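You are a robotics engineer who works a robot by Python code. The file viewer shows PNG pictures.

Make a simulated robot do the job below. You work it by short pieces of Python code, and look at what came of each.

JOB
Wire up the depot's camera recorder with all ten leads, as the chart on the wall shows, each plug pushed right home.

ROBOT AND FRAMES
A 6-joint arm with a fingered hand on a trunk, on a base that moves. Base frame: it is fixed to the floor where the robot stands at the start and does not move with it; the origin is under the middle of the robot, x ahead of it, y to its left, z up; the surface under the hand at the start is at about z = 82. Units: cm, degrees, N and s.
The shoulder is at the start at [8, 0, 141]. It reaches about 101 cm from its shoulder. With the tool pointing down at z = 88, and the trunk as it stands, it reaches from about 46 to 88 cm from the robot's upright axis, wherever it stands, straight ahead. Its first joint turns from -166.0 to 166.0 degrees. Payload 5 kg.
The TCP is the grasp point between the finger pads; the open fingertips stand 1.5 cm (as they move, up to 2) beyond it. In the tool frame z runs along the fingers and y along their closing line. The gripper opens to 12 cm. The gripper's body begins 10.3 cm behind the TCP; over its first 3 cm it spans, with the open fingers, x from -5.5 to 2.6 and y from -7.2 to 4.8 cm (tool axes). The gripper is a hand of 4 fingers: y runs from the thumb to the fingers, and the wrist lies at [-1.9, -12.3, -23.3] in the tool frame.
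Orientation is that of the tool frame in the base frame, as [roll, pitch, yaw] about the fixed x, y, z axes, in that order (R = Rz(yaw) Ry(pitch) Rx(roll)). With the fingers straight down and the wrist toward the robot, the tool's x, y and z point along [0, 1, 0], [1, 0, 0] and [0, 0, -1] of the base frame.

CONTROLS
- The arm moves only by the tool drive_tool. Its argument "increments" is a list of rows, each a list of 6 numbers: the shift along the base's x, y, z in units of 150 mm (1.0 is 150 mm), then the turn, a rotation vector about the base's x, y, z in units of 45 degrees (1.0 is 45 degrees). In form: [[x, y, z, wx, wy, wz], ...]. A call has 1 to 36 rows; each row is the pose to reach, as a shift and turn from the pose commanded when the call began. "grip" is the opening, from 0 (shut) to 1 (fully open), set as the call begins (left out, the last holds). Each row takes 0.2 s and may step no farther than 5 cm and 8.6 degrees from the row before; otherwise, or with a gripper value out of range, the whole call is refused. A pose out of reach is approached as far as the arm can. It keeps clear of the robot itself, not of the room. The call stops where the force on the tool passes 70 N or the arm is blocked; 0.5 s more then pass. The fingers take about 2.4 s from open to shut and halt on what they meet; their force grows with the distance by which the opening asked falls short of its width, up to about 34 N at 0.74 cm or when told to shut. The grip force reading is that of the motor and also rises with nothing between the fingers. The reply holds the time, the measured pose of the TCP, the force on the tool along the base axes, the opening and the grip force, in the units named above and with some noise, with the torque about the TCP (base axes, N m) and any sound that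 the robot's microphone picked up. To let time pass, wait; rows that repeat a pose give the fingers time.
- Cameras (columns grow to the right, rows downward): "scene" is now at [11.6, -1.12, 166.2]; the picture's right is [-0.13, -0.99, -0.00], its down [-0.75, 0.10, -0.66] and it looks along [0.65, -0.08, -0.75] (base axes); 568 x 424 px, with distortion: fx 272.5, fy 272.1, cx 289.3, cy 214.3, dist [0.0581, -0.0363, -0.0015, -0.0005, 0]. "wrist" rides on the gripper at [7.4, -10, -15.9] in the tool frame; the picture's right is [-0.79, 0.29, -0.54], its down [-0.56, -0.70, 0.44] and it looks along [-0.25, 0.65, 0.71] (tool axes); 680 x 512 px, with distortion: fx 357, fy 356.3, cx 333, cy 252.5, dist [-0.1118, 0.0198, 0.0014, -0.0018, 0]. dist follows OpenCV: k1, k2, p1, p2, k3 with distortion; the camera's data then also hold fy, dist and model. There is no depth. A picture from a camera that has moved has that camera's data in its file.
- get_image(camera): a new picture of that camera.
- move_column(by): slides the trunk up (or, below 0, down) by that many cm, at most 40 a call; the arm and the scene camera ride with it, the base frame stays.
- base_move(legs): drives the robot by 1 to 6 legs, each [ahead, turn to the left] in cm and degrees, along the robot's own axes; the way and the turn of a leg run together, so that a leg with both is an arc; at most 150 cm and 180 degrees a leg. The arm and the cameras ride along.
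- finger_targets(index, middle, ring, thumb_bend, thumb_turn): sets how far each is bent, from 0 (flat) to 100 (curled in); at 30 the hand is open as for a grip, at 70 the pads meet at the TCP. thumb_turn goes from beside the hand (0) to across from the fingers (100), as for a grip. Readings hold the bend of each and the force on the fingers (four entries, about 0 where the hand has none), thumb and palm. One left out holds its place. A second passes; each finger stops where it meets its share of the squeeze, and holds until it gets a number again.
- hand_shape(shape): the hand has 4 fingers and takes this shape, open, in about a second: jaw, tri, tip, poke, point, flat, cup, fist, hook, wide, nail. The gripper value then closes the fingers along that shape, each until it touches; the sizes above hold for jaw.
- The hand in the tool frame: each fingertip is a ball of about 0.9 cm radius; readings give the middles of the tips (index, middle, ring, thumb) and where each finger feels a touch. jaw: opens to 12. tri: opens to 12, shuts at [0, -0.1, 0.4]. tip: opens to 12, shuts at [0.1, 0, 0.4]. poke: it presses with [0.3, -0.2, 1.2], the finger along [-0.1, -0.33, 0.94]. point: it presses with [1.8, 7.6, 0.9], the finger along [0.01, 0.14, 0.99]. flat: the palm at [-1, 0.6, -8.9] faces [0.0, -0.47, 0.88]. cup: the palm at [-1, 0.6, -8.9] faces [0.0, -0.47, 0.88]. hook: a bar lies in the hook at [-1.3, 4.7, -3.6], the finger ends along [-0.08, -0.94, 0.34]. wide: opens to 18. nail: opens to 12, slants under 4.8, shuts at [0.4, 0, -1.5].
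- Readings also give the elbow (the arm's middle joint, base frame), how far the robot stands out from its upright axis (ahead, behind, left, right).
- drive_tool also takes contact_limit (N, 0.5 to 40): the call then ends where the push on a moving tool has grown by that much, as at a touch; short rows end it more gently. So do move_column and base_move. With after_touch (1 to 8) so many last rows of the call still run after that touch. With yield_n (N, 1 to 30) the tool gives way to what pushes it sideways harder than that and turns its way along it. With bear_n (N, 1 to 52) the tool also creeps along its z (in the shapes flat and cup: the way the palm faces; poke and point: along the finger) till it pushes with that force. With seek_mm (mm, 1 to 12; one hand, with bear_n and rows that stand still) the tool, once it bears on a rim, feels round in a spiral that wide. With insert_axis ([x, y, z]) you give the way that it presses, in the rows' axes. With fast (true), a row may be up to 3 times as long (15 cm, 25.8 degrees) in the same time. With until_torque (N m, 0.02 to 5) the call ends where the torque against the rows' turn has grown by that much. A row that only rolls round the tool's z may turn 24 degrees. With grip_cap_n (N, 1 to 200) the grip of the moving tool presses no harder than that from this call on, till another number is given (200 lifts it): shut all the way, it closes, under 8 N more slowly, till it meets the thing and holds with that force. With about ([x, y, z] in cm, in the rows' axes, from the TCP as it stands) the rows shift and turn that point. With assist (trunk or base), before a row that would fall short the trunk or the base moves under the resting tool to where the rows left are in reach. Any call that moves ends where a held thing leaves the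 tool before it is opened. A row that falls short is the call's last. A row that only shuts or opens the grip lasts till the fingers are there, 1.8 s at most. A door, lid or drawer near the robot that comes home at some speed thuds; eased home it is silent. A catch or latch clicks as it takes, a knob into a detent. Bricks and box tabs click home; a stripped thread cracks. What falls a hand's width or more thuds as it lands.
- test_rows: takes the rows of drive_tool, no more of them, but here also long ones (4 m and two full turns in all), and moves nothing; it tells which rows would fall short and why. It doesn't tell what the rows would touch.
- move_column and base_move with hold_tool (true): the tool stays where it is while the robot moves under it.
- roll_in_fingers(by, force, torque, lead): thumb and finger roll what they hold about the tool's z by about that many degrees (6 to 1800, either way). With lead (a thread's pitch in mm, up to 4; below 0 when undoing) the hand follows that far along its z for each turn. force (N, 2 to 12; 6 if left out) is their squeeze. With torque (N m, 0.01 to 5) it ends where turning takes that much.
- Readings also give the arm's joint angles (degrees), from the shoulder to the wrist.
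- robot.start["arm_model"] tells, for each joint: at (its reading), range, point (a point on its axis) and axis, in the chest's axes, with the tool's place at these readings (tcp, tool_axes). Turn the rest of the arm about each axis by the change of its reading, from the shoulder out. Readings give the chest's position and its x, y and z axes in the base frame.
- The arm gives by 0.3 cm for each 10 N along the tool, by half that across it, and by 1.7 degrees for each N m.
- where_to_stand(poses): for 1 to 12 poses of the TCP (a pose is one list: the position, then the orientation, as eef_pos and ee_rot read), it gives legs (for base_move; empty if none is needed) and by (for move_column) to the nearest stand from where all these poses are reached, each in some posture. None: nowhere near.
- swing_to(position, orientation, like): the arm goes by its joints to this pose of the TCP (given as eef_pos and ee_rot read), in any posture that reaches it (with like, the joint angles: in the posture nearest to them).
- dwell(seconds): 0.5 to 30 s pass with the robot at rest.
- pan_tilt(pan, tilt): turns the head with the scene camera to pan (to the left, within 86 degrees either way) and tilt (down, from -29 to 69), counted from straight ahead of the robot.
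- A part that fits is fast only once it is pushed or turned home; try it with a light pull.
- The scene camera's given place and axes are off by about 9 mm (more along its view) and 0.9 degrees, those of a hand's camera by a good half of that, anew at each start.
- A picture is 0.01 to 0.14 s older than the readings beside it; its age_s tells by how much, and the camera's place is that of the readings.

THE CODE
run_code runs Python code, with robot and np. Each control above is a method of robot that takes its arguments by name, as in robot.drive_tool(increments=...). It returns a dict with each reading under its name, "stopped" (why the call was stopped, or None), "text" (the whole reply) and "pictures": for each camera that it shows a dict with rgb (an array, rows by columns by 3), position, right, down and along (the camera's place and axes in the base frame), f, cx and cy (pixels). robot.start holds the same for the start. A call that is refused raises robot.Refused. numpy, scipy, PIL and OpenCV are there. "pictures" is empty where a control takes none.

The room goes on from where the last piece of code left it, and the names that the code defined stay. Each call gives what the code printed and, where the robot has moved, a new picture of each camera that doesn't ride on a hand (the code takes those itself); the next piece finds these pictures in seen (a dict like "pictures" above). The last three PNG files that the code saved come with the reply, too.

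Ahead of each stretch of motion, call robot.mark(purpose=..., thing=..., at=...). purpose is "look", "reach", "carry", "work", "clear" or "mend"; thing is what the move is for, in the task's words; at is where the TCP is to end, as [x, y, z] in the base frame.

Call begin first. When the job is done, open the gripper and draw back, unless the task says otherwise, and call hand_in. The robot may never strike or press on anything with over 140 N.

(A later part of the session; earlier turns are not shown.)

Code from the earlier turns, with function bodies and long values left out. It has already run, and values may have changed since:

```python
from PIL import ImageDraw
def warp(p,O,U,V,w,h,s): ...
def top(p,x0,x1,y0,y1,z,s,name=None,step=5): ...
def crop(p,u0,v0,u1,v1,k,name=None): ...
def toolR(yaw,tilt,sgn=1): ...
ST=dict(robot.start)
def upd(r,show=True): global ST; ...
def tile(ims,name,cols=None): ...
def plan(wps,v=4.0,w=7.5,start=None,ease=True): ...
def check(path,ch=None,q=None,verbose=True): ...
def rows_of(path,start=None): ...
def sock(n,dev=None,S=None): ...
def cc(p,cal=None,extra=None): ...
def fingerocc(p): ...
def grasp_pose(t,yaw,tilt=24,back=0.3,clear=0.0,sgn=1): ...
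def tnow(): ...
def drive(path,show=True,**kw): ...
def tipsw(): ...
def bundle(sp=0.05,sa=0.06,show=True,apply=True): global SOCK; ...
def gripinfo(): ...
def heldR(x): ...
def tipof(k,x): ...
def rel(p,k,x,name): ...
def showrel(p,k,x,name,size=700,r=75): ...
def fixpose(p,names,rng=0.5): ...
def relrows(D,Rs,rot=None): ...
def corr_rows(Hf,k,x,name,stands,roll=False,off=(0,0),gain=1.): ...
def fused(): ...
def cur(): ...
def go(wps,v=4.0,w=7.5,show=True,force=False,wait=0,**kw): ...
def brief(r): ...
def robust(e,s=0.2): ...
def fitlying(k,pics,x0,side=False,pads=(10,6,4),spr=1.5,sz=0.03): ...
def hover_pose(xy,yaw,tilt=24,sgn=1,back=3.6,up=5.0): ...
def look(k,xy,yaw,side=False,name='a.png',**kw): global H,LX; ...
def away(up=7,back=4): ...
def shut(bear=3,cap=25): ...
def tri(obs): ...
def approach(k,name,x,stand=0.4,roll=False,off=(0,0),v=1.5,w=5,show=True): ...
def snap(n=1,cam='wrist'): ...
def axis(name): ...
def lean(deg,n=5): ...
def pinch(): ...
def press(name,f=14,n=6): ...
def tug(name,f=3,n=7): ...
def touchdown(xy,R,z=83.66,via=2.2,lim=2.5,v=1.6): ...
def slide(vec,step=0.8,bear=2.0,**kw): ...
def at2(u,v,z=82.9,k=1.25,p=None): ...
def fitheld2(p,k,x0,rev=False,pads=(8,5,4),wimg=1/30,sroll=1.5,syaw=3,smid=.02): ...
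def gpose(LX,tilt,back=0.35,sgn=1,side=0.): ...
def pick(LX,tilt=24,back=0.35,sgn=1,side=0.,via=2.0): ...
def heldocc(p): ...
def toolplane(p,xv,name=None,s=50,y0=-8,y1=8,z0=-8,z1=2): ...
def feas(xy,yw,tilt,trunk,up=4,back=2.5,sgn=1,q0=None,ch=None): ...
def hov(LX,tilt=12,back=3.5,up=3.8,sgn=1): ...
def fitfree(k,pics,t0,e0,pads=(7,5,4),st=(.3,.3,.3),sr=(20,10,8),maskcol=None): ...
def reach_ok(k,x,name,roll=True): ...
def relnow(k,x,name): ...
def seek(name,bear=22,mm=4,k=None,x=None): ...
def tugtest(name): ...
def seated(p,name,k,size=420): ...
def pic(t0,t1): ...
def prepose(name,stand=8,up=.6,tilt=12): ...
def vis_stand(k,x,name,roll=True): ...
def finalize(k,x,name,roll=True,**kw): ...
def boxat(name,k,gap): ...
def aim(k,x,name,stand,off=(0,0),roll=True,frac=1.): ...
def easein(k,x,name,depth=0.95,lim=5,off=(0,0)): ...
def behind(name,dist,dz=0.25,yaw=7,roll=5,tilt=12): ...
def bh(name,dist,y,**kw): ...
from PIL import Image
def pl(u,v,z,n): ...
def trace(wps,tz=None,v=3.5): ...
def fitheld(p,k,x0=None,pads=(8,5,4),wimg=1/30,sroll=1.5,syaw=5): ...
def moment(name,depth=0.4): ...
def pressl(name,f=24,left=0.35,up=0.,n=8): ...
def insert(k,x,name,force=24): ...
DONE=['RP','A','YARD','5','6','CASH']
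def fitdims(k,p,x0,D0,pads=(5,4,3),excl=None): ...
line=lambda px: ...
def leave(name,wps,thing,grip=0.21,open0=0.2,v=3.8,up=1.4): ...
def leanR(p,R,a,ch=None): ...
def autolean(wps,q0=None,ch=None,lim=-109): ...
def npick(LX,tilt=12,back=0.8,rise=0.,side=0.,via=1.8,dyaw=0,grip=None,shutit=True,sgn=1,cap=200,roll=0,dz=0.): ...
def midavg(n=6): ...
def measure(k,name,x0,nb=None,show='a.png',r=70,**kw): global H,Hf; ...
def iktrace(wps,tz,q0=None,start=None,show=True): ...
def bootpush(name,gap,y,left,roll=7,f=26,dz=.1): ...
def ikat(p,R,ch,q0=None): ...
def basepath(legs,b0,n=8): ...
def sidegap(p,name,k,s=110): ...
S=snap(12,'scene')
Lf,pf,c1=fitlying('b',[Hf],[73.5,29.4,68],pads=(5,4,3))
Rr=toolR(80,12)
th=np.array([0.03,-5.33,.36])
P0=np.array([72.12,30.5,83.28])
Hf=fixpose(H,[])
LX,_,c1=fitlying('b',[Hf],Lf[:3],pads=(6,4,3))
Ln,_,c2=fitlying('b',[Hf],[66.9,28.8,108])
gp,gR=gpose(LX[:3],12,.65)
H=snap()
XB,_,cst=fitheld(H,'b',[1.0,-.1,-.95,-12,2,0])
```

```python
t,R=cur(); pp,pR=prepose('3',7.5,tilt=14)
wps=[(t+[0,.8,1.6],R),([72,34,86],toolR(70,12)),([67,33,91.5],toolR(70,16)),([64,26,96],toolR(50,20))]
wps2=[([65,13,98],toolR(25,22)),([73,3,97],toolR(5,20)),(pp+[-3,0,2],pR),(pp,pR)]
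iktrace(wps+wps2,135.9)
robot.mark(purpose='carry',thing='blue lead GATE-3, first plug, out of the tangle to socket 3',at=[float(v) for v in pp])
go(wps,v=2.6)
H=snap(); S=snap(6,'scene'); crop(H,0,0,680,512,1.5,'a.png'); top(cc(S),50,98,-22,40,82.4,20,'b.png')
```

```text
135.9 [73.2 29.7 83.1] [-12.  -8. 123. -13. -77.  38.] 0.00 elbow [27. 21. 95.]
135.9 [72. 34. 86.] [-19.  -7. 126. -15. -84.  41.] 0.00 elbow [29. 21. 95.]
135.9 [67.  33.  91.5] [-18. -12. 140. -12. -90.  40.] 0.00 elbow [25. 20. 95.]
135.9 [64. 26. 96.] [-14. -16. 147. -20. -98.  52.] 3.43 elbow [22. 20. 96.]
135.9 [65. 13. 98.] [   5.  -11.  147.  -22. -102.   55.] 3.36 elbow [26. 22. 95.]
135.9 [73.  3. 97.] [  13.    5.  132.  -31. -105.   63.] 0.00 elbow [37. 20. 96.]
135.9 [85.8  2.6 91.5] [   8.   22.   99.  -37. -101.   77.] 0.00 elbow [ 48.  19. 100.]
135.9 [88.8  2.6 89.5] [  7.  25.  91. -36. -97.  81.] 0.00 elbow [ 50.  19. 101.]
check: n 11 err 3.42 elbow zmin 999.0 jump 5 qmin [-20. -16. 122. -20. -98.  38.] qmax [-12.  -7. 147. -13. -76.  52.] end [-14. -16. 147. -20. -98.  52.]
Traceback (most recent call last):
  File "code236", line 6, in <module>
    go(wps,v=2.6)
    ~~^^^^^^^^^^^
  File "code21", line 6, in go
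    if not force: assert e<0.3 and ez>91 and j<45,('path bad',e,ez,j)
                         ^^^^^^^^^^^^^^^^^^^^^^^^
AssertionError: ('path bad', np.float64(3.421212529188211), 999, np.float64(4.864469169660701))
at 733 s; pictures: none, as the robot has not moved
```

```python
w1=[(t+[0,.8,1.6],R),([71,34,85],toolR(70,12))]
w2=[([64,30,95],toolR(60,20)),([63,22,96.5],toolR(40,22))]
w3=[([65,11,97.5],toolR(20,22)),([73,3,97],toolR(5,20)),(pp+[-3,0,2],pR),(pp,pR)]
iktrace([(np.array([71,34,94.]),toolR(70,12))]+w2+w3+[aim('b',XB,'3',-2)],145)
go(w1,v=2.2,show=False); upd(robot.move_column(by=9)); go(w2,v=2.8)
H=snap(); S=snap(6,'scene'); crop(H,0,0,680,512,1.5,'a.png'); top(cc(S),50,98,-22,40,82.4,20,'b.png')
```

```text
145 [71. 34. 94.] [-20.  -9. 126. -16. -82.  42.] 0.00 elbow [ 27.  21. 104.]
145 [64. 30. 95.] [-18. -24. 137. -16. -75.  54.] 0.00 elbow [ 17.  18. 106.]
145 [63.  22.  96.5] [-10. -27. 141. -22. -78.  65.] 0.00 elbow [ 15.  19. 107.]
145 [65.  11.  97.5] [  7. -20. 139. -24. -83.  66.] 0.00 elbow [ 19.  23. 105.]
145 [73.  3. 97.] [ 13.  -2. 123. -30. -90.  71.] 0.00 elbow [ 32.  21. 104.]
145 [85.8  2.6 91.5] [  8.  18.  89. -36. -90.  85.] 0.00 elbow [ 46.  19. 107.]
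145 [88.8  2.6 89.5] [  7.  22.  80. -36. -86.  89.] 0.00 elbow [ 48.  19. 109.]
145 [95.1  2.1 89.1] [  6.  33.  60. -38. -82.  99.] 0.00 elbow [ 55.  19. 113.]
t 735.9 pos [70.89, 33.84, 93.71] rot [-179.9, -12.1, 70.3] F [-0.3, -0.8, -0.7] w 0.98 gf 15.4 | touch [[0.48, 0.64, -1.36], None, None, [0.28, -0.88, -1.37]]
check: n 8 err 0.00 elbow zmin 999.0 jump 6 qmin [-20. -27. 128. -22. -81.  43.] qmax [-10. -11. 141. -15. -75.  65.] end [-10. -27. 141. -22. -78.  65.]
t 737.0 pos [67.28, 32.73, 94.24] rot [179.7, -15.4, 66.3] F [0.3, -0.4, 0.1] w 0.99 gf 15.3 | touch [[0.39, 0.67, -1.3], None, None, [0.26, -0.83, -1.38]] | out of reach, approached as far as the arm can row 3 (row 3: the arm would meet the robot's body; short by 2.1 cm and 3.0 degrees)
at 737 s; pictures: scene, a.png, b.png
```

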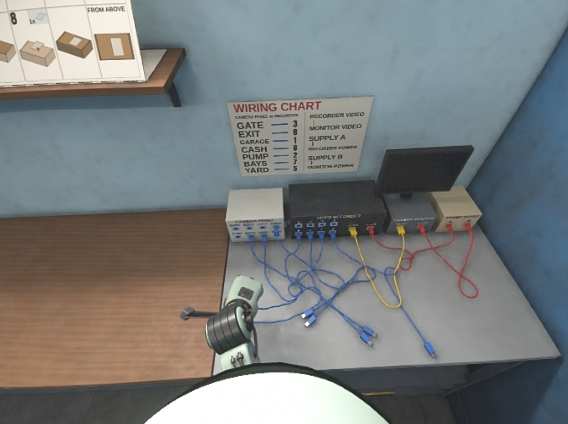

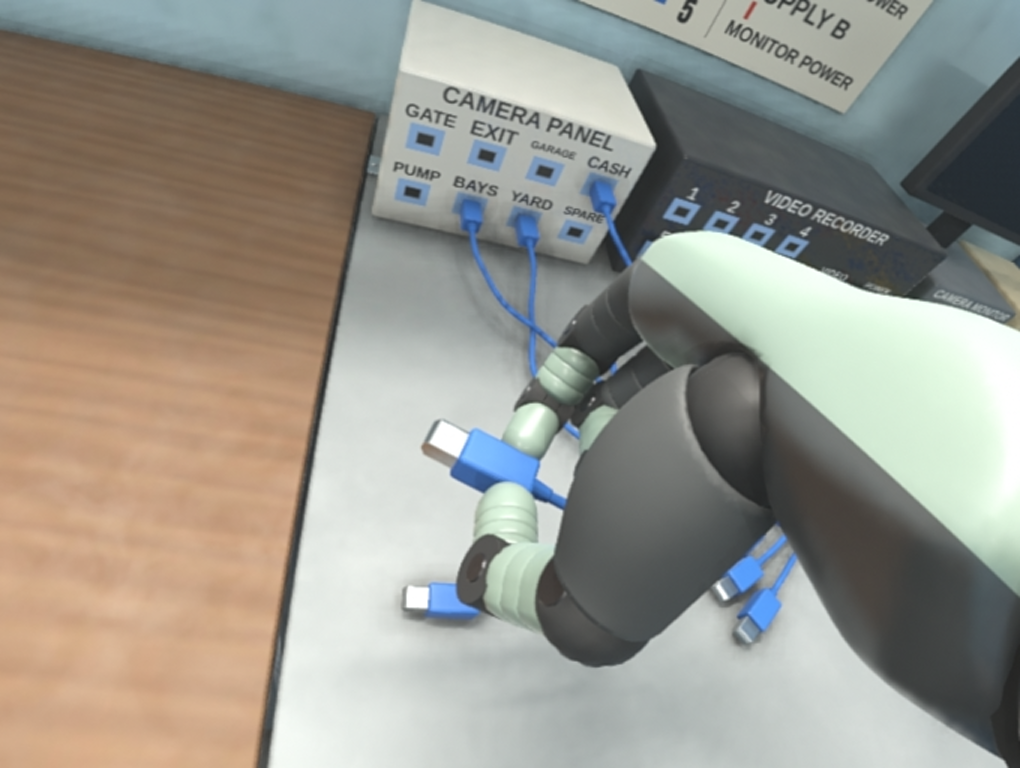

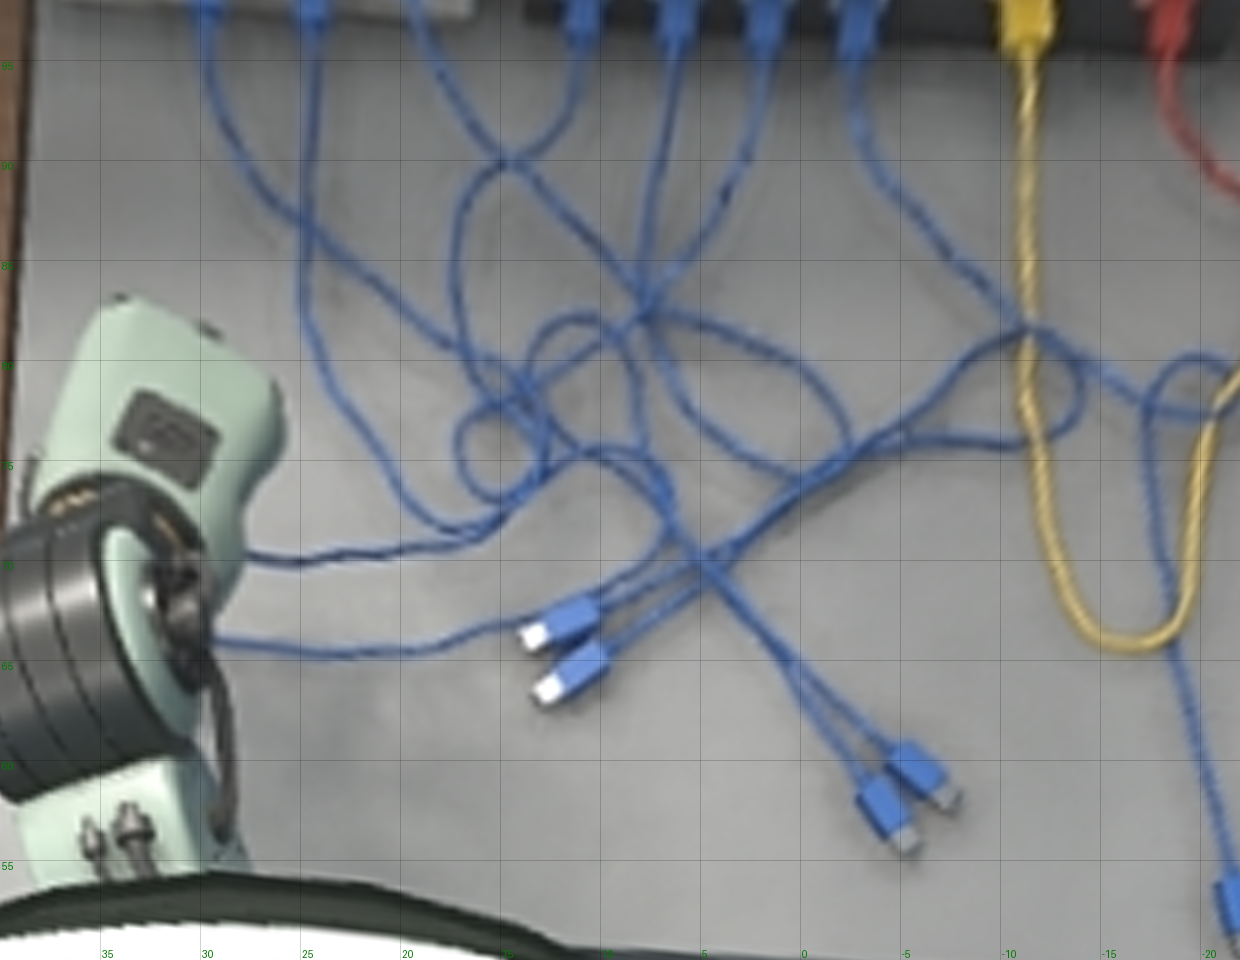

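```python
w3=[([68.5,24,95.5],toolR(42,16)),([68,12,97],toolR(18,18)),([74,3,97],toolR(3,18))]
st=cur(); path=plan(w3+[(pp+[-3,0,2],pR),(pp,pR)],3.2,start=st)
print(robot.test_rows(increments=[[float(v) for v in row] for row in rows_of(path,st)])['text'][:300])
go(w3,v=3.2)
H=snap(); S=snap(6,'scene'); crop(H,0,0,680,512,1.5,'a.png'); top(cc(S),50,98,-22,40,82.4,20,'b.png')
```

```text
every row is in reach
fingertips at the last pose, as now bent (base frame): [[88.8, 1.3, 91.2], [86.0, 3.1, 96.1], [83.7, 3.4, 96.4], [88.8, 4.3, 91.4]]
check: n 12 err 0.00 elbow zmin 999.0 jump 4 qmin [-20. -16. 121. -32. -94.  50.] qmax [ 11.   0. 134. -18. -80.  72.] end [ 11.   0. 121. -32. -94.  72.]
t 739.9 pos [74.1, 3.1, 97.11] rot [-179.9, -17.8, 2.8] F [-0.5, -0.6, 0.7] w 0.92 gf 15.6 | touch [[0.47, 0.76, -1.2], None, None, [0.61, -0.89, -1.33]]
moving? same 0
at 741 s; pictures: scene, a.png, b.png
```

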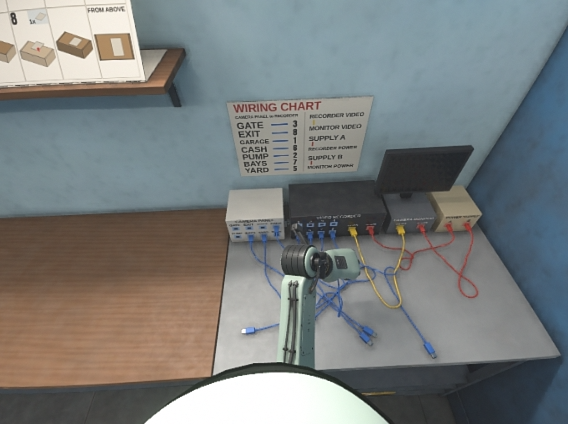

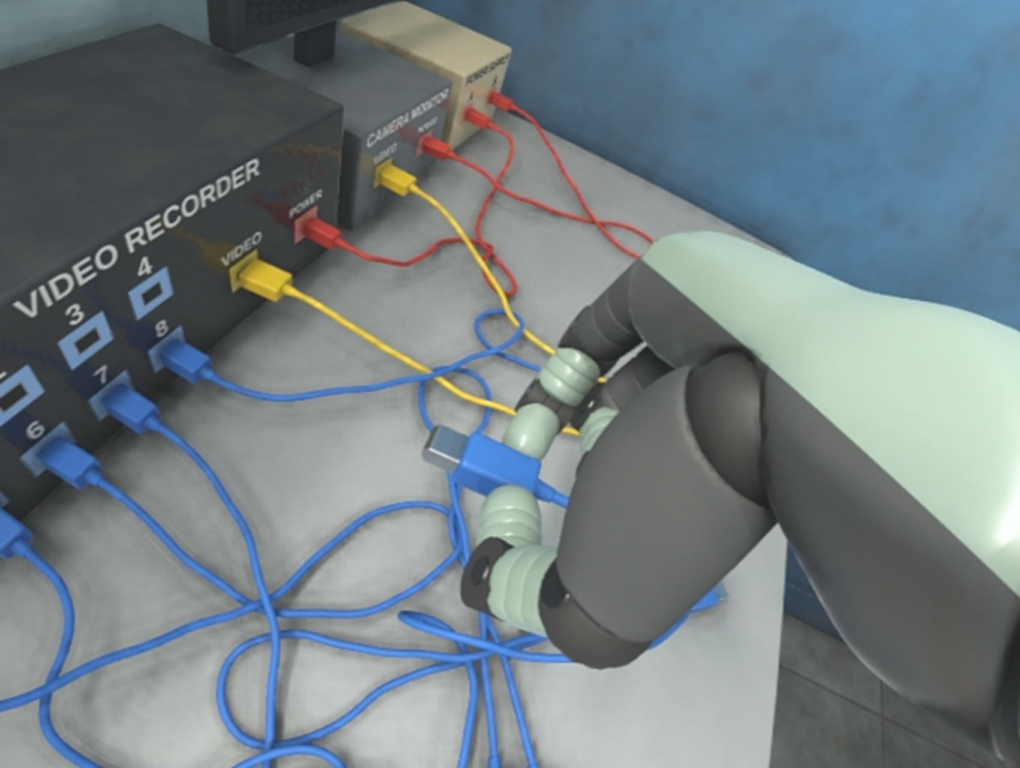

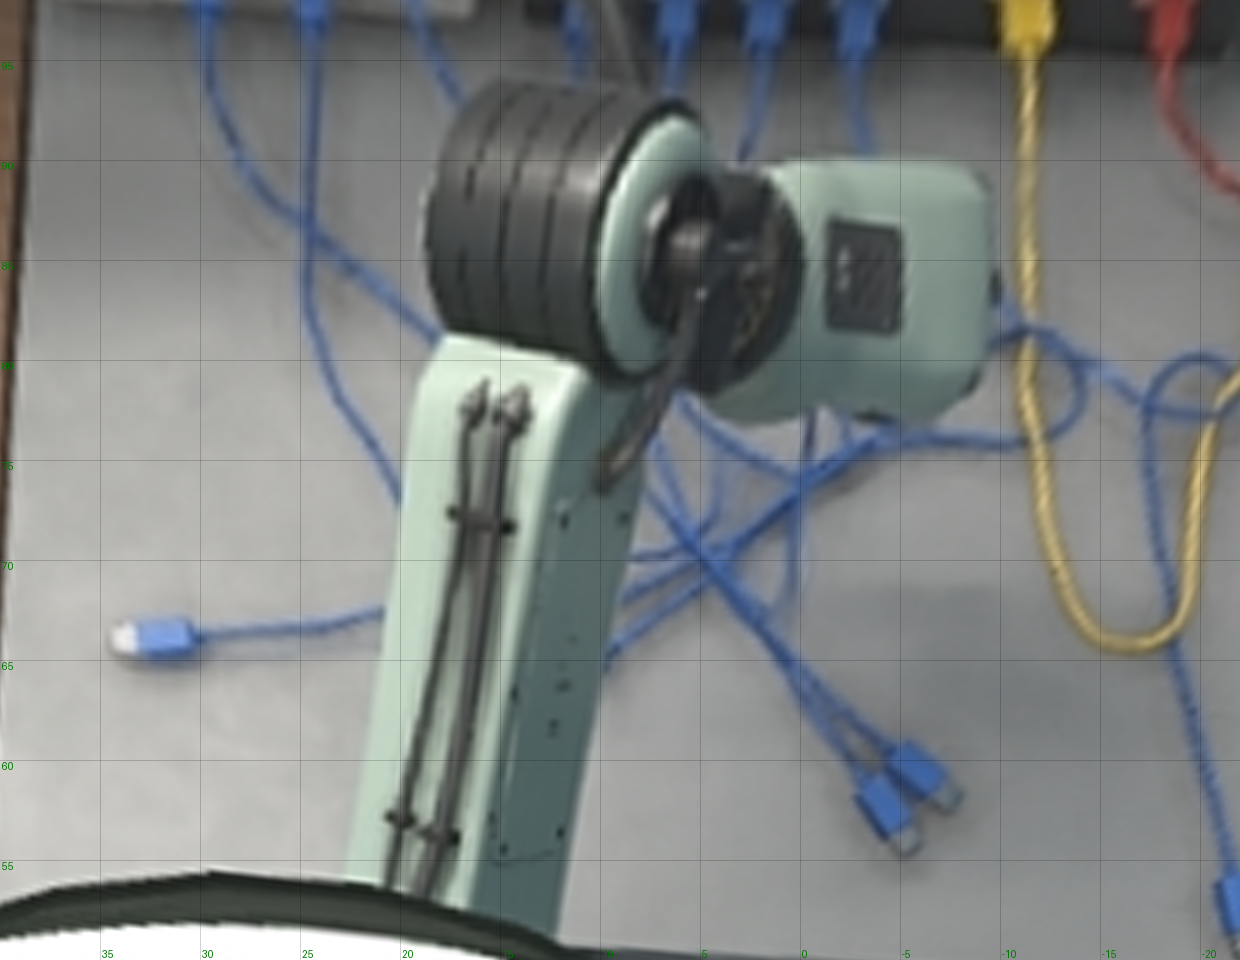

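```python
go([(pp+[-4,-.5,2.2],pR),(pp,pR)],v=3.2)
XB=measure('b','3',XB[:6],nb=['3','1','2','4'])
```

```text
check: n 7 err 0.00 elbow zmin 105.5 jump 7 qmin [  7.   3.  80. -36. -94.  73.] qmax [ 11.  22. 118. -32. -86.  89.] end [  7.  22.  80. -36. -86.  89.]
t 743.2 pos [88.63, 2.48, 89.46] rot [180.0, -14.3, -3.4] F [0.4, -0.3, -0.4] w 0.92 gf 22.5 | touch [[0.17, 0.61, -1.08], None, None, [0.26, -1.09, -1.15]]
moving? same 2
fix [] [0. 0. 0. 0. 0. 0.] cam-eef [ 0.209  0.069 -0.008]
mid [ 0.29 -0.11 -1.25] held [  1.092  -0.11   -1.194 -11.001  -0.284   0.3  ] dims [2.66 1.53 1.24 1.23] rms 3.5 | tip rel [-4.195  0.016  0.549] ang [ 0.365 -3.277 -0.407]
at 743 s; pictures: scene, a.png
```

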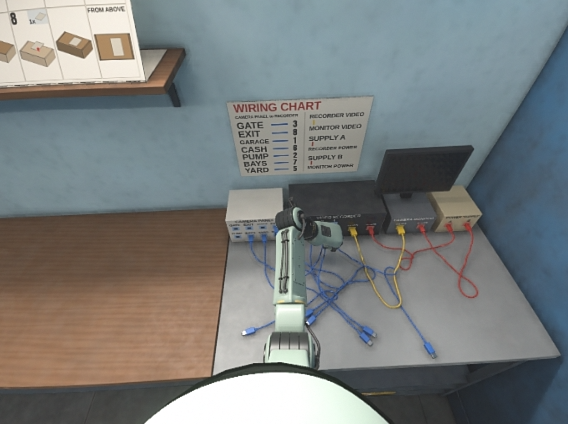

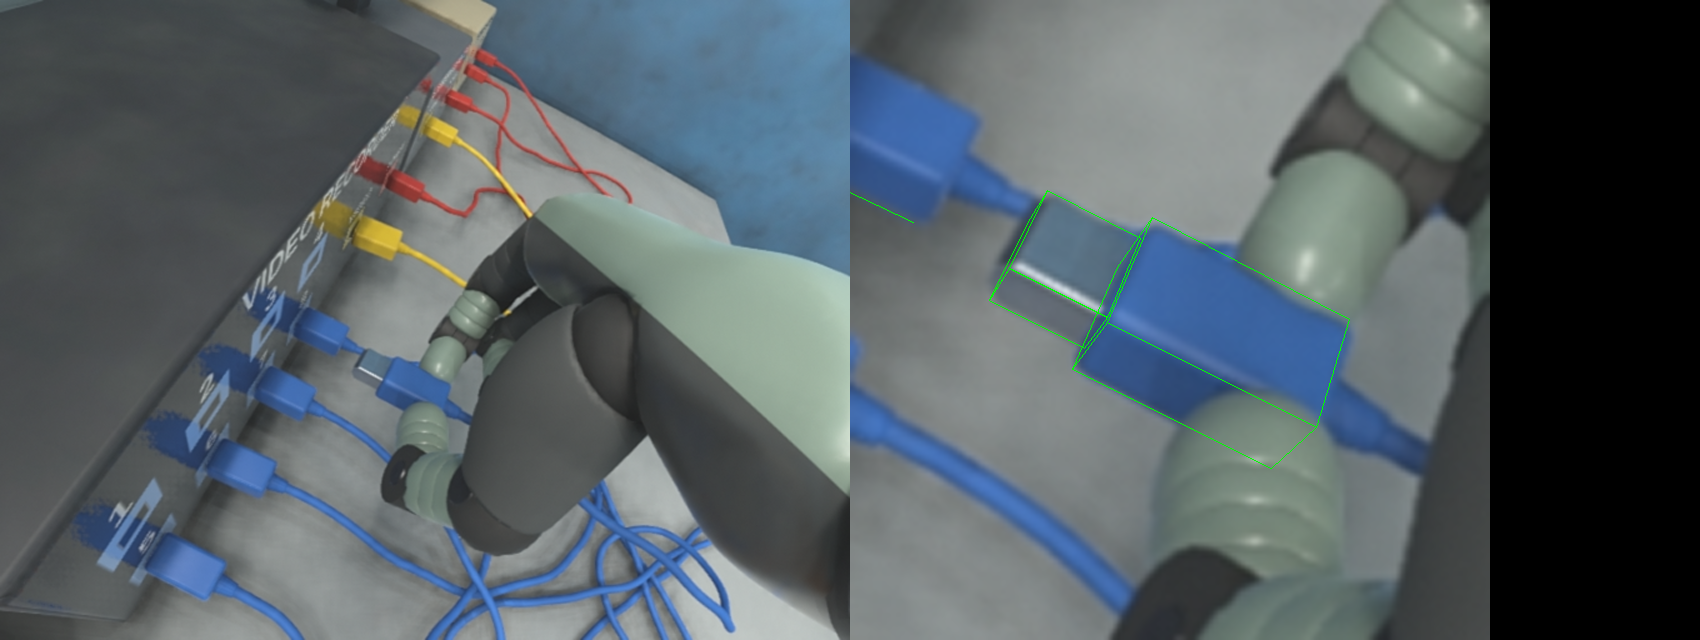

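```python
def facepic(p,names,s=50):
    cs=np.array([sock(n)[0] for n in names]); Rs=sock(names[0])[1]; U=-Rs[:,1]; V=np.array([0,0,-1.]); u=(cs-cs[0])@U; o=cs[0]+(u.min()-2.5)*U-2.5*V
    im=Image.fromarray(warp(cc(p),o,U,V,u.max()-u.min()+5,5,s)); d=ImageDraw.Draw(im)
    for c in cs:
        a,b=(c-o)@U*s,(c-o)@V*s; d.rectangle([a-1.36*s,b-1.12*s,a+1.36*s,b+1.12*s],outline=(0,255,0)); d.rectangle([a-.7*s,b-.5*s,a+.7*s,b+.5*s],outline=(255,255,0))
    return im
H4=snap(6); Hq=fixpose(H4,[]); facepic(Hq,['3','1','2','4'],80).save('a.png')
```

```text
fix [] [0. 0. 0. 0. 0. 0.] cam-eef [ 0.209  0.069 -0.008]
at 743 s; pictures: a.png
```

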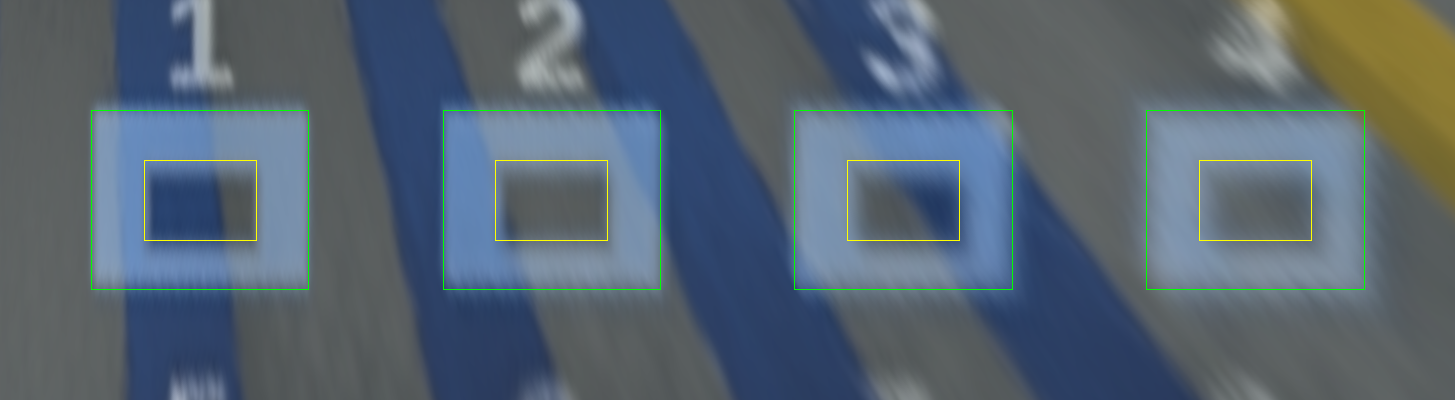

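```python
assert reach_ok('b',XB,'3')
robot.mark(purpose='work',thing='blue lead plug into socket 3',at=[float(v) for v in aim('b',XB,'3',-1.22)[0]])
d=easein('b',XB,'3',off=(-.08,-.1)); print(ST['finger forces'],ST['fingertips'])
H=snap(); Hf=fixpose(H,[]); tile([crop(H,0,0,680,512,1.25),showrel(Hf,'b',XB,'3',640,55)],'a.png')
```

```text
deep reach [  7.  33.  60. -37. -82.  92.] 0.00
t 747.0 pos [93.09, 2.1, 89.18] rot [179.7, -11.3, -2.7] F [2.2, 1.8, 1.2] w 0.93 gf 33.9 | touch [[0.04, 0.6, -1.03], None, None, [0.21, -1.03, -1.24]] | STOP stopped in row 13: the force on the tool changed by as much as was asked; the commanded po
now [ 0.355 -0.04   0.078] [-0.07, -0.04, 0.11]
[28.6, 0.0, 0.1, 0.1, 29.3, 0.0] [[0.48, 1.36, -1.59], [-1.12, -0.33, -6.96], [-3.28, -0.47, -7.85], [0.34, -1.57, -1.7]]
moving? same 2
fix [] [0. 0. 0. 0. 0. 0.] cam-eef [ 0.212  0.103 -0.043]
at 747 s; pictures: scene, a.png
```

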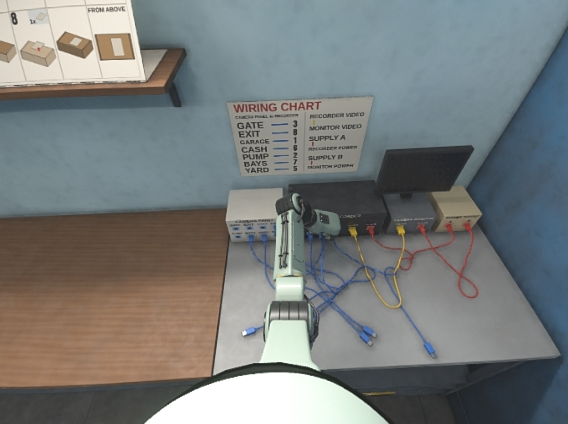

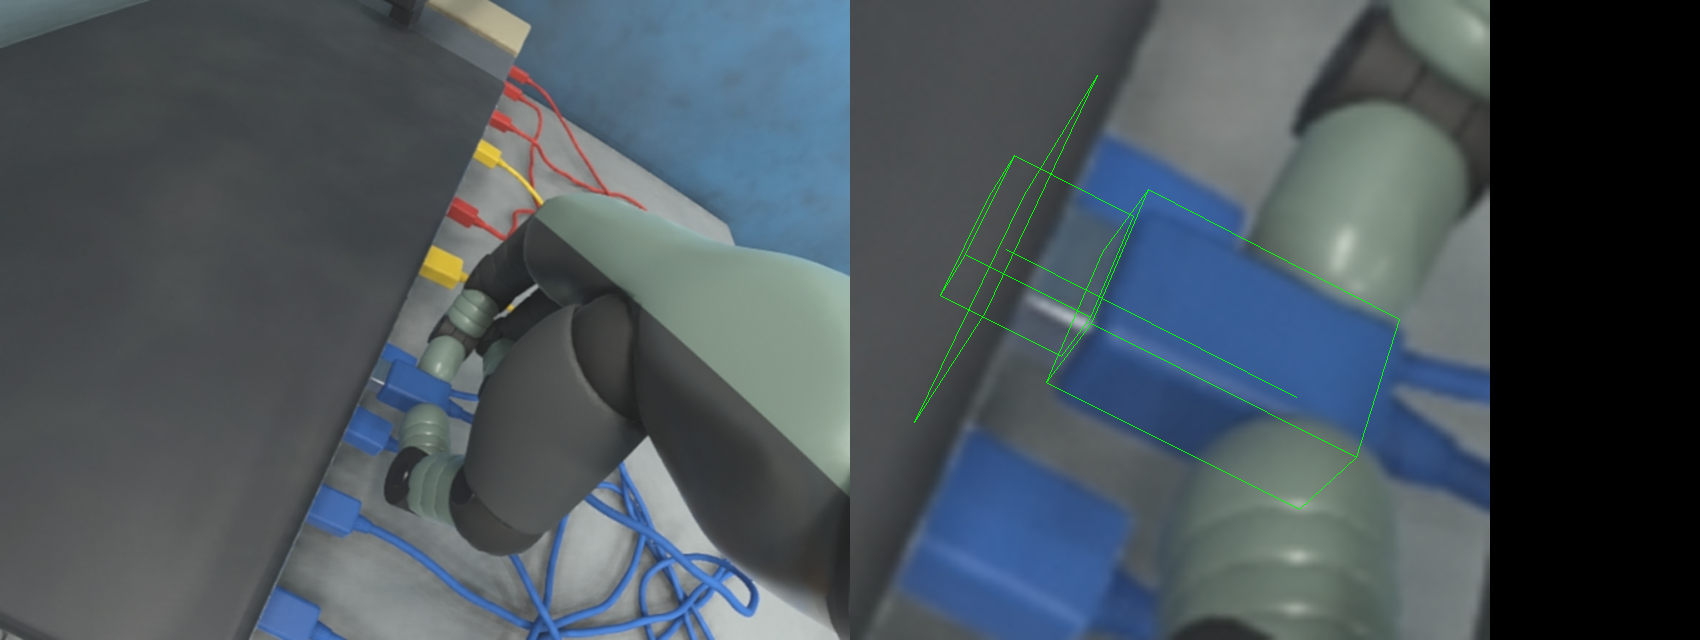

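```python
r=seek('3',24,3,'b',XB); print(relnow('b',XB,'3'),moment('3'),ST['finger forces'],ST['fingertips'])
if r.get('heard') and 'snap' in str(r.get('heard')):
    robot.mark(purpose='work',thing='light pull on the plug in socket 3',at=[float(v) for v in cur()[0]])
    ok=tugtest('3'); print(ok)
    if ok: DONE.append('3')
S=snap(12,'scene'); top(cc(S),46,98,-30,40,82.4,20,'b.png')
```

```text
t 756.8 pos [94.31, 2.06, 88.96] rot [178.8, -10.3, -6.2] F [-5.0, 1.0, 2.1] w 0.92 gf 33.5 | mean force [-6.93, 1.43, -0.01] | touch [[0.13, 0.66, -1.14], None, None, [0.06, -0.84, -1.38]] | heard snap | the tool went since the first touch [1.03, 0.07, -0.03] | STOP stopped in row 4: it sank and bears again, or is held from two sides; the commanded pose i
[ 1.468 -0.197 -0.175] (array([-5.05 ,  0.708,  2.1  ]), array([-0.045,  0.003, -0.024])) [30.2, 0.0, 0.0, 0.1, 30.7, 0.1] [[0.48, 1.36, -1.59], [-1.12, -0.33, -6.96], [-3.28, -0.47, -7.85], [0.07, -1.6, -1.8]]
t 758.6 pos [94.08, 2.2, 89.02] rot [178.9, -10.1, -6.0] F [4.4, 1.5, 1.4] w 0.92 gf 33.5 | mean force [2.56, 0.6, 1.72] | touch [[0.24, 0.7, -1.19], None, None, [0.33, -0.84, -1.44]]
tug: moved -0.16 force 4.3
True
at 759 s; pictures: scene, b.png
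```

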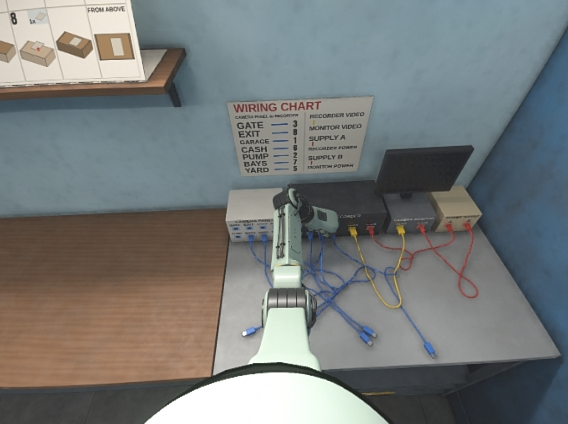

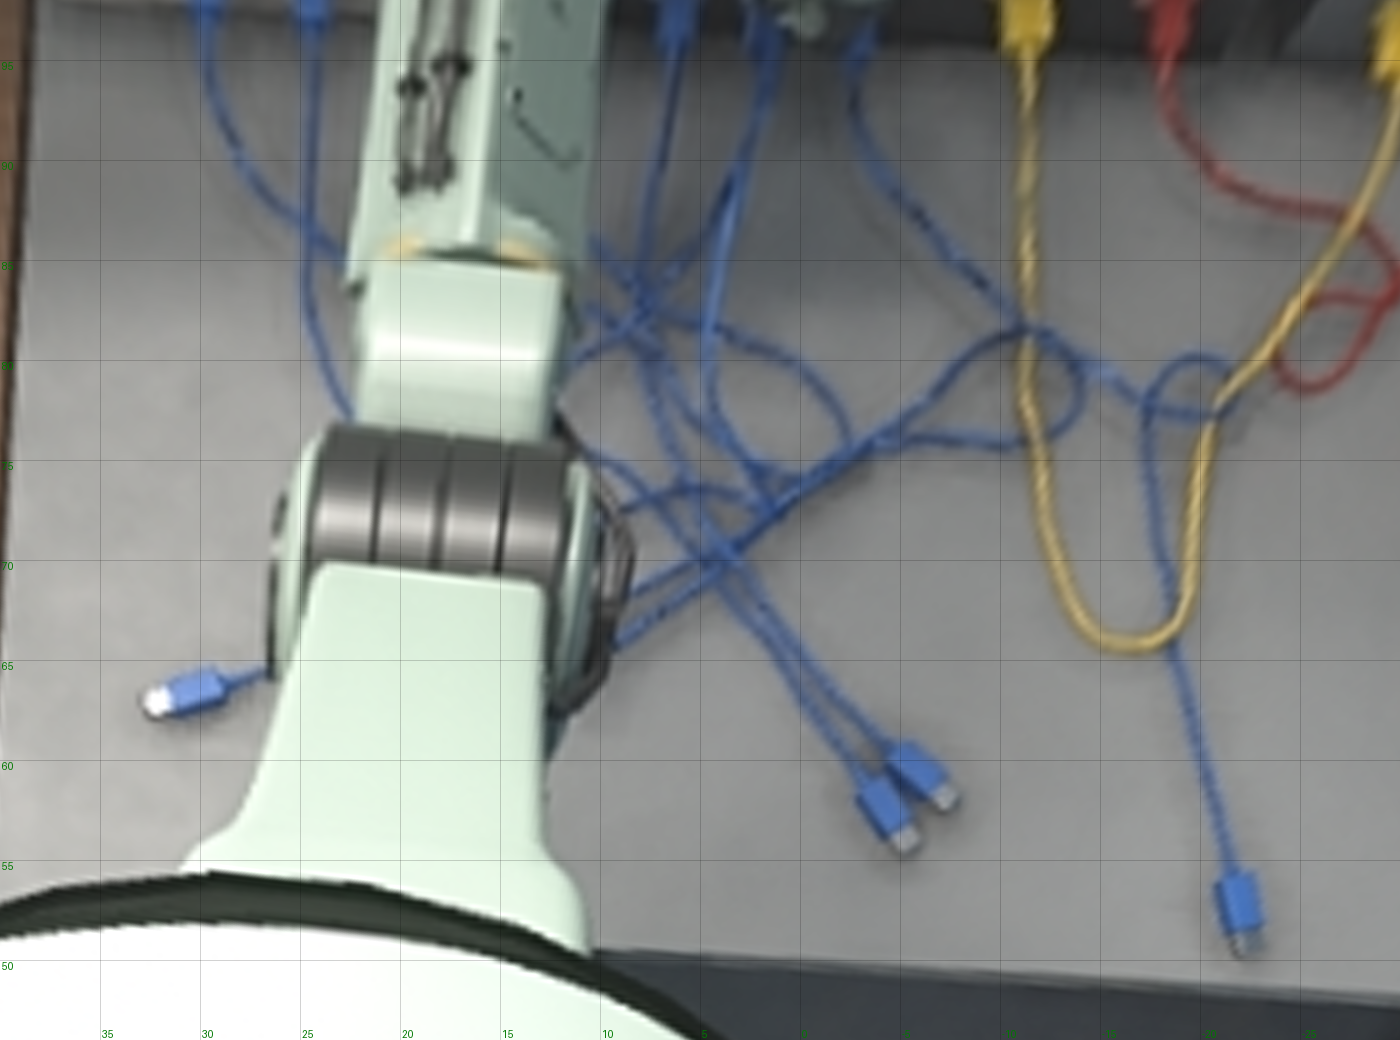

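```python
L0=[59.3,-6,222]; hp,hR=hov([58.6,-5.3,205],12,back=4.5,up=5.5)
wps=[([76,0,98],toolR(50,12)),([68,-2,93],toolR(130,12)),(hp,hR)]
st0=(cur()[0]+[-1.5,0,1.4+9],cur()[1])
for tz in (153.9,):
    iktrace(wps+[gpose(np.array([59.3,-6,215.]),12,.7),gpose(np.array([59.3,-6,225.]),12,.7),(np.array([59.5,-10.5,83.7]),toolR(205,12))],tz,start=st0)
```

```text
153.9 [76.  0. 98.] [ 30.   1. 108.   4. -70.  14.] 0.00 elbow [ 33.  19. 113.]
153.9 [68. -2. 93.] [  48.   17.   79.   39. -102.  -77.] 0.00 elbow [ 40.  10. 116.]
153.9 [63.1 -3.3 87.1] [  37.   29.   49.    9. -115. -146.] 0.39 elbow [ 48.   8. 120.]
153.9 [59.9 -5.6 81.6] [  38.   32.   33.    1. -104. -159.] 0.01 elbow [ 49.   6. 122.]
153.9 [59.9 -5.5 81.6] [  36.   30.   37.   -4. -106. -166.] 0.00 elbow [ 49.   8. 121.]
153.9 [ 59.5 -10.5  83.7] [  45.   42.   19.    3.  -99. -156.] 0.00 elbow [ 51.   1. 126.]
at 759 s; pictures: none, as the robot has not moved
```

```python
hp,hR=np.array([62.0,-7.2,86.4]),toolR(203,12)
wps=[([76,0,98],toolR(50,12)),([67,-3,91.5],toolR(130,12)),(hp,hR)]
st0=(cur()[0]+[-1.5,0,1.4+8.3],cur()[1])
iktrace(wps+[(np.array([58.7,-10,83.7]),toolR(203,12)),gpose(np.array([59.3,-6,225.]),12,.7)],153.2,start=st0)
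t,R=cur(); Rs=sock('3')[1]
robot.mark(purpose='clear',thing='plug in socket 3',at=[float(v) for v in t+[-1.2,0,9.7]])
upd(robot.drive_tool(increments=[[0]*6]*2,grip=0.17))
go([(t+Rs@[-1.2,0,1.4],R)],v=1.5,show=False); upd(robot.move_column(by=8.3))
st=cur(); path=plan(wps,4,8,start=st); print(len(path),robot.test_rows(increments=[[float(v) for v in row] for row in rows_of(path,st)])['text'][:400])
H=snap(); Hf=fixpose(H,[]); crop(H,0,0,680,512,1.5,'a.png')
```

```text
153.2 [76.  0. 98.] [ 30.   1. 109.   3. -71.  14.] 0.00 elbow [ 33.  19. 113.]
153.2 [67.  -3.  91.5] [  50.   17.   77.   38. -102.  -80.] 0.00 elbow [ 40.  10. 115.]
153.2 [62.  -7.2 86.4] [  41.   33.   42.    7. -113. -149.] 0.00 elbow [ 49.   5. 121.]
153.2 [ 58.7 -10.   83.7] [  46.   35.   33.    4. -107. -154.] 0.00 elbow [ 48.   3. 122.]
153.2 [59.9 -5.5 81.6] [  36.   29.   40.   -4. -108. -166.] 0.00 elbow [ 48.   8. 120.]
t 760.6 pos [94.08, 2.19, 89.0] rot [178.9, -10.1, -6.0] F [-0.9, -1.0, 0.2] w 2.16 gf 0.1 | mean force [0.05, 0.13, 0.42]
t 762.9 pos [92.86, 2.26, 98.52] rot [178.9, -10.1, -6.0] F [0.6, 0.0, 0.6] w 2.11 gf 0.1
28 would fall short: row 24, 25, 26, 27, 28 (row 24: joint 5 at its end (1 is at the shoulder); short by 0.2 cm and 104.0 degrees; another posture of the arm reaches the last pose; with assist the robot looks for a place from which the rows are in reach)
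fingertips at the last pose, as now bent (base frame): [[61.0, -5.4, 88.1], [64.1, -6.7, 91.8], [66.4, -6.1, 92.3], [62.7, -9.0, 88.2]]
fix [] [0. 0. 0. 0. 0. 0.] cam-eef [ 0.01  -0.117 -0.126]
at 763 s; pictures: scene, a.png
```

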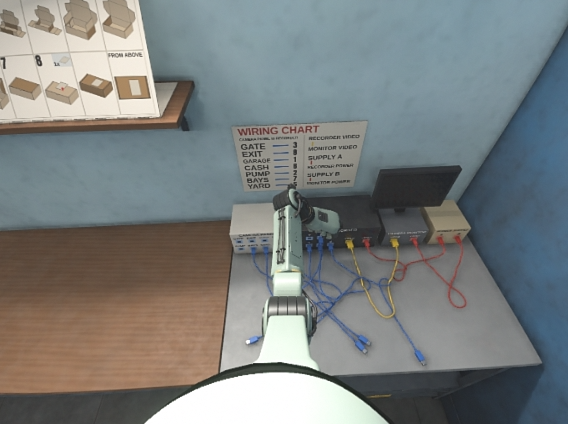

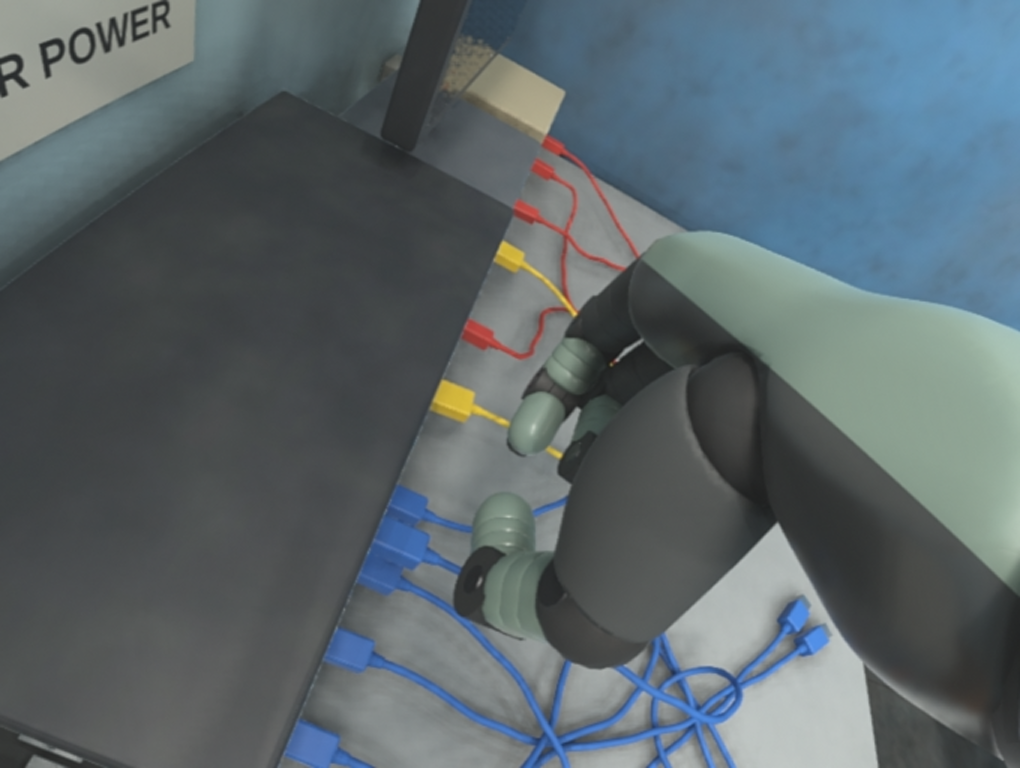

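```python
robot.mark(purpose='reach',thing='blue lead PUMP-2, first plug',at=[float(v) for v in hp])
wa=[([77,0,97.5],toolR(45,12)),([68,-4,91],toolR(115,12))]; wb=[([64,-7,87],toolR(165,12)),(hp,hR)]
print(check(plan(wa+wb,4,8)))
go(wa,v=4,w=8,grip=0.55)
H=snap(); Hf=fixpose(H,[]); top(cc(Hf),58,90,-6,30,82.6,36,'b.png',step=2)
st=cur(); path=plan(wb,4,8,start=st); txt=robot.test_rows(increments=[[float(v) for v in row] for row in rows_of(path,st)])['text'][:400]; print(txt)
if txt.startswith('every'):
    go(wb,v=4,w=8)
    H=snap(4); Hf=fixpose(H,[]); crop(H,0,0,680,512,1.5,'a.png'); print(ST['fingertips'])
```

```text
check: n 28 err 0.01 elbow zmin 113.8 jump 12 qmin [   7.    1.   41.  -37. -113. -149.] qmax [ 52.  34. 108.  39. -70.  87.] end [  41.   33.   42.    7. -113. -149.]
(np.float64(0.006411219869878595), np.float64(113.832331101933), np.float64(12.110817715065185), array([  41.174,   32.966,   42.384,    7.43 , -113.299, -148.992]))
check: n 17 err 0.01 elbow zmin 113.9 jump 12 qmin [  7.   0.  71. -37. -94. -68.] qmax [ 51.  28. 108.  39. -70.  87.] end [ 51.  14.  81.  39. -94. -68.]
t 766.8 pos [67.86, -4.09, 91.39] rot [-179.8, -12.1, 115.2] F [-0.3, 0.7, -0.3] w 6.58 gf 0.1
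fix [] [0. 0. 0. 0. 0. 0.] cam-eef [-0.111  0.082 -0.194]
every row is in reach
fingertips at the last pose, as now bent (base frame): [[60.5, -3.3, 86.3], [64.3, -6.7, 91.5], [66.6, -6.1, 92.1], [63.8, -11.1, 86.4]]
check: n 12 err 0.00 elbow zmin 114.9 jump 8 qmin [  41.   15.   41.    7. -113. -149.] qmax [ 52.  34.  79.  39. -96. -72.] end [  41.   33.   42.    7. -113. -149.]
t 769.6 pos [61.97, -7.14, 86.13] rot [-179.9, -11.5, -157.2] F [0.1, -0.6, -0.2] w 6.58 gf 0.1
fix [] [0. 0. 0. 0. 0. 0.] cam-eef [ 0.01  -0.12   0.065]
[[-0.08, 4.17, 0.1], [-1.13, -0.39, -5.59], [-3.31, -0.81, -6.59], [0.12, -4.36, -0.03]]
at 770 s; pictures: scene, b.png, a.png
```

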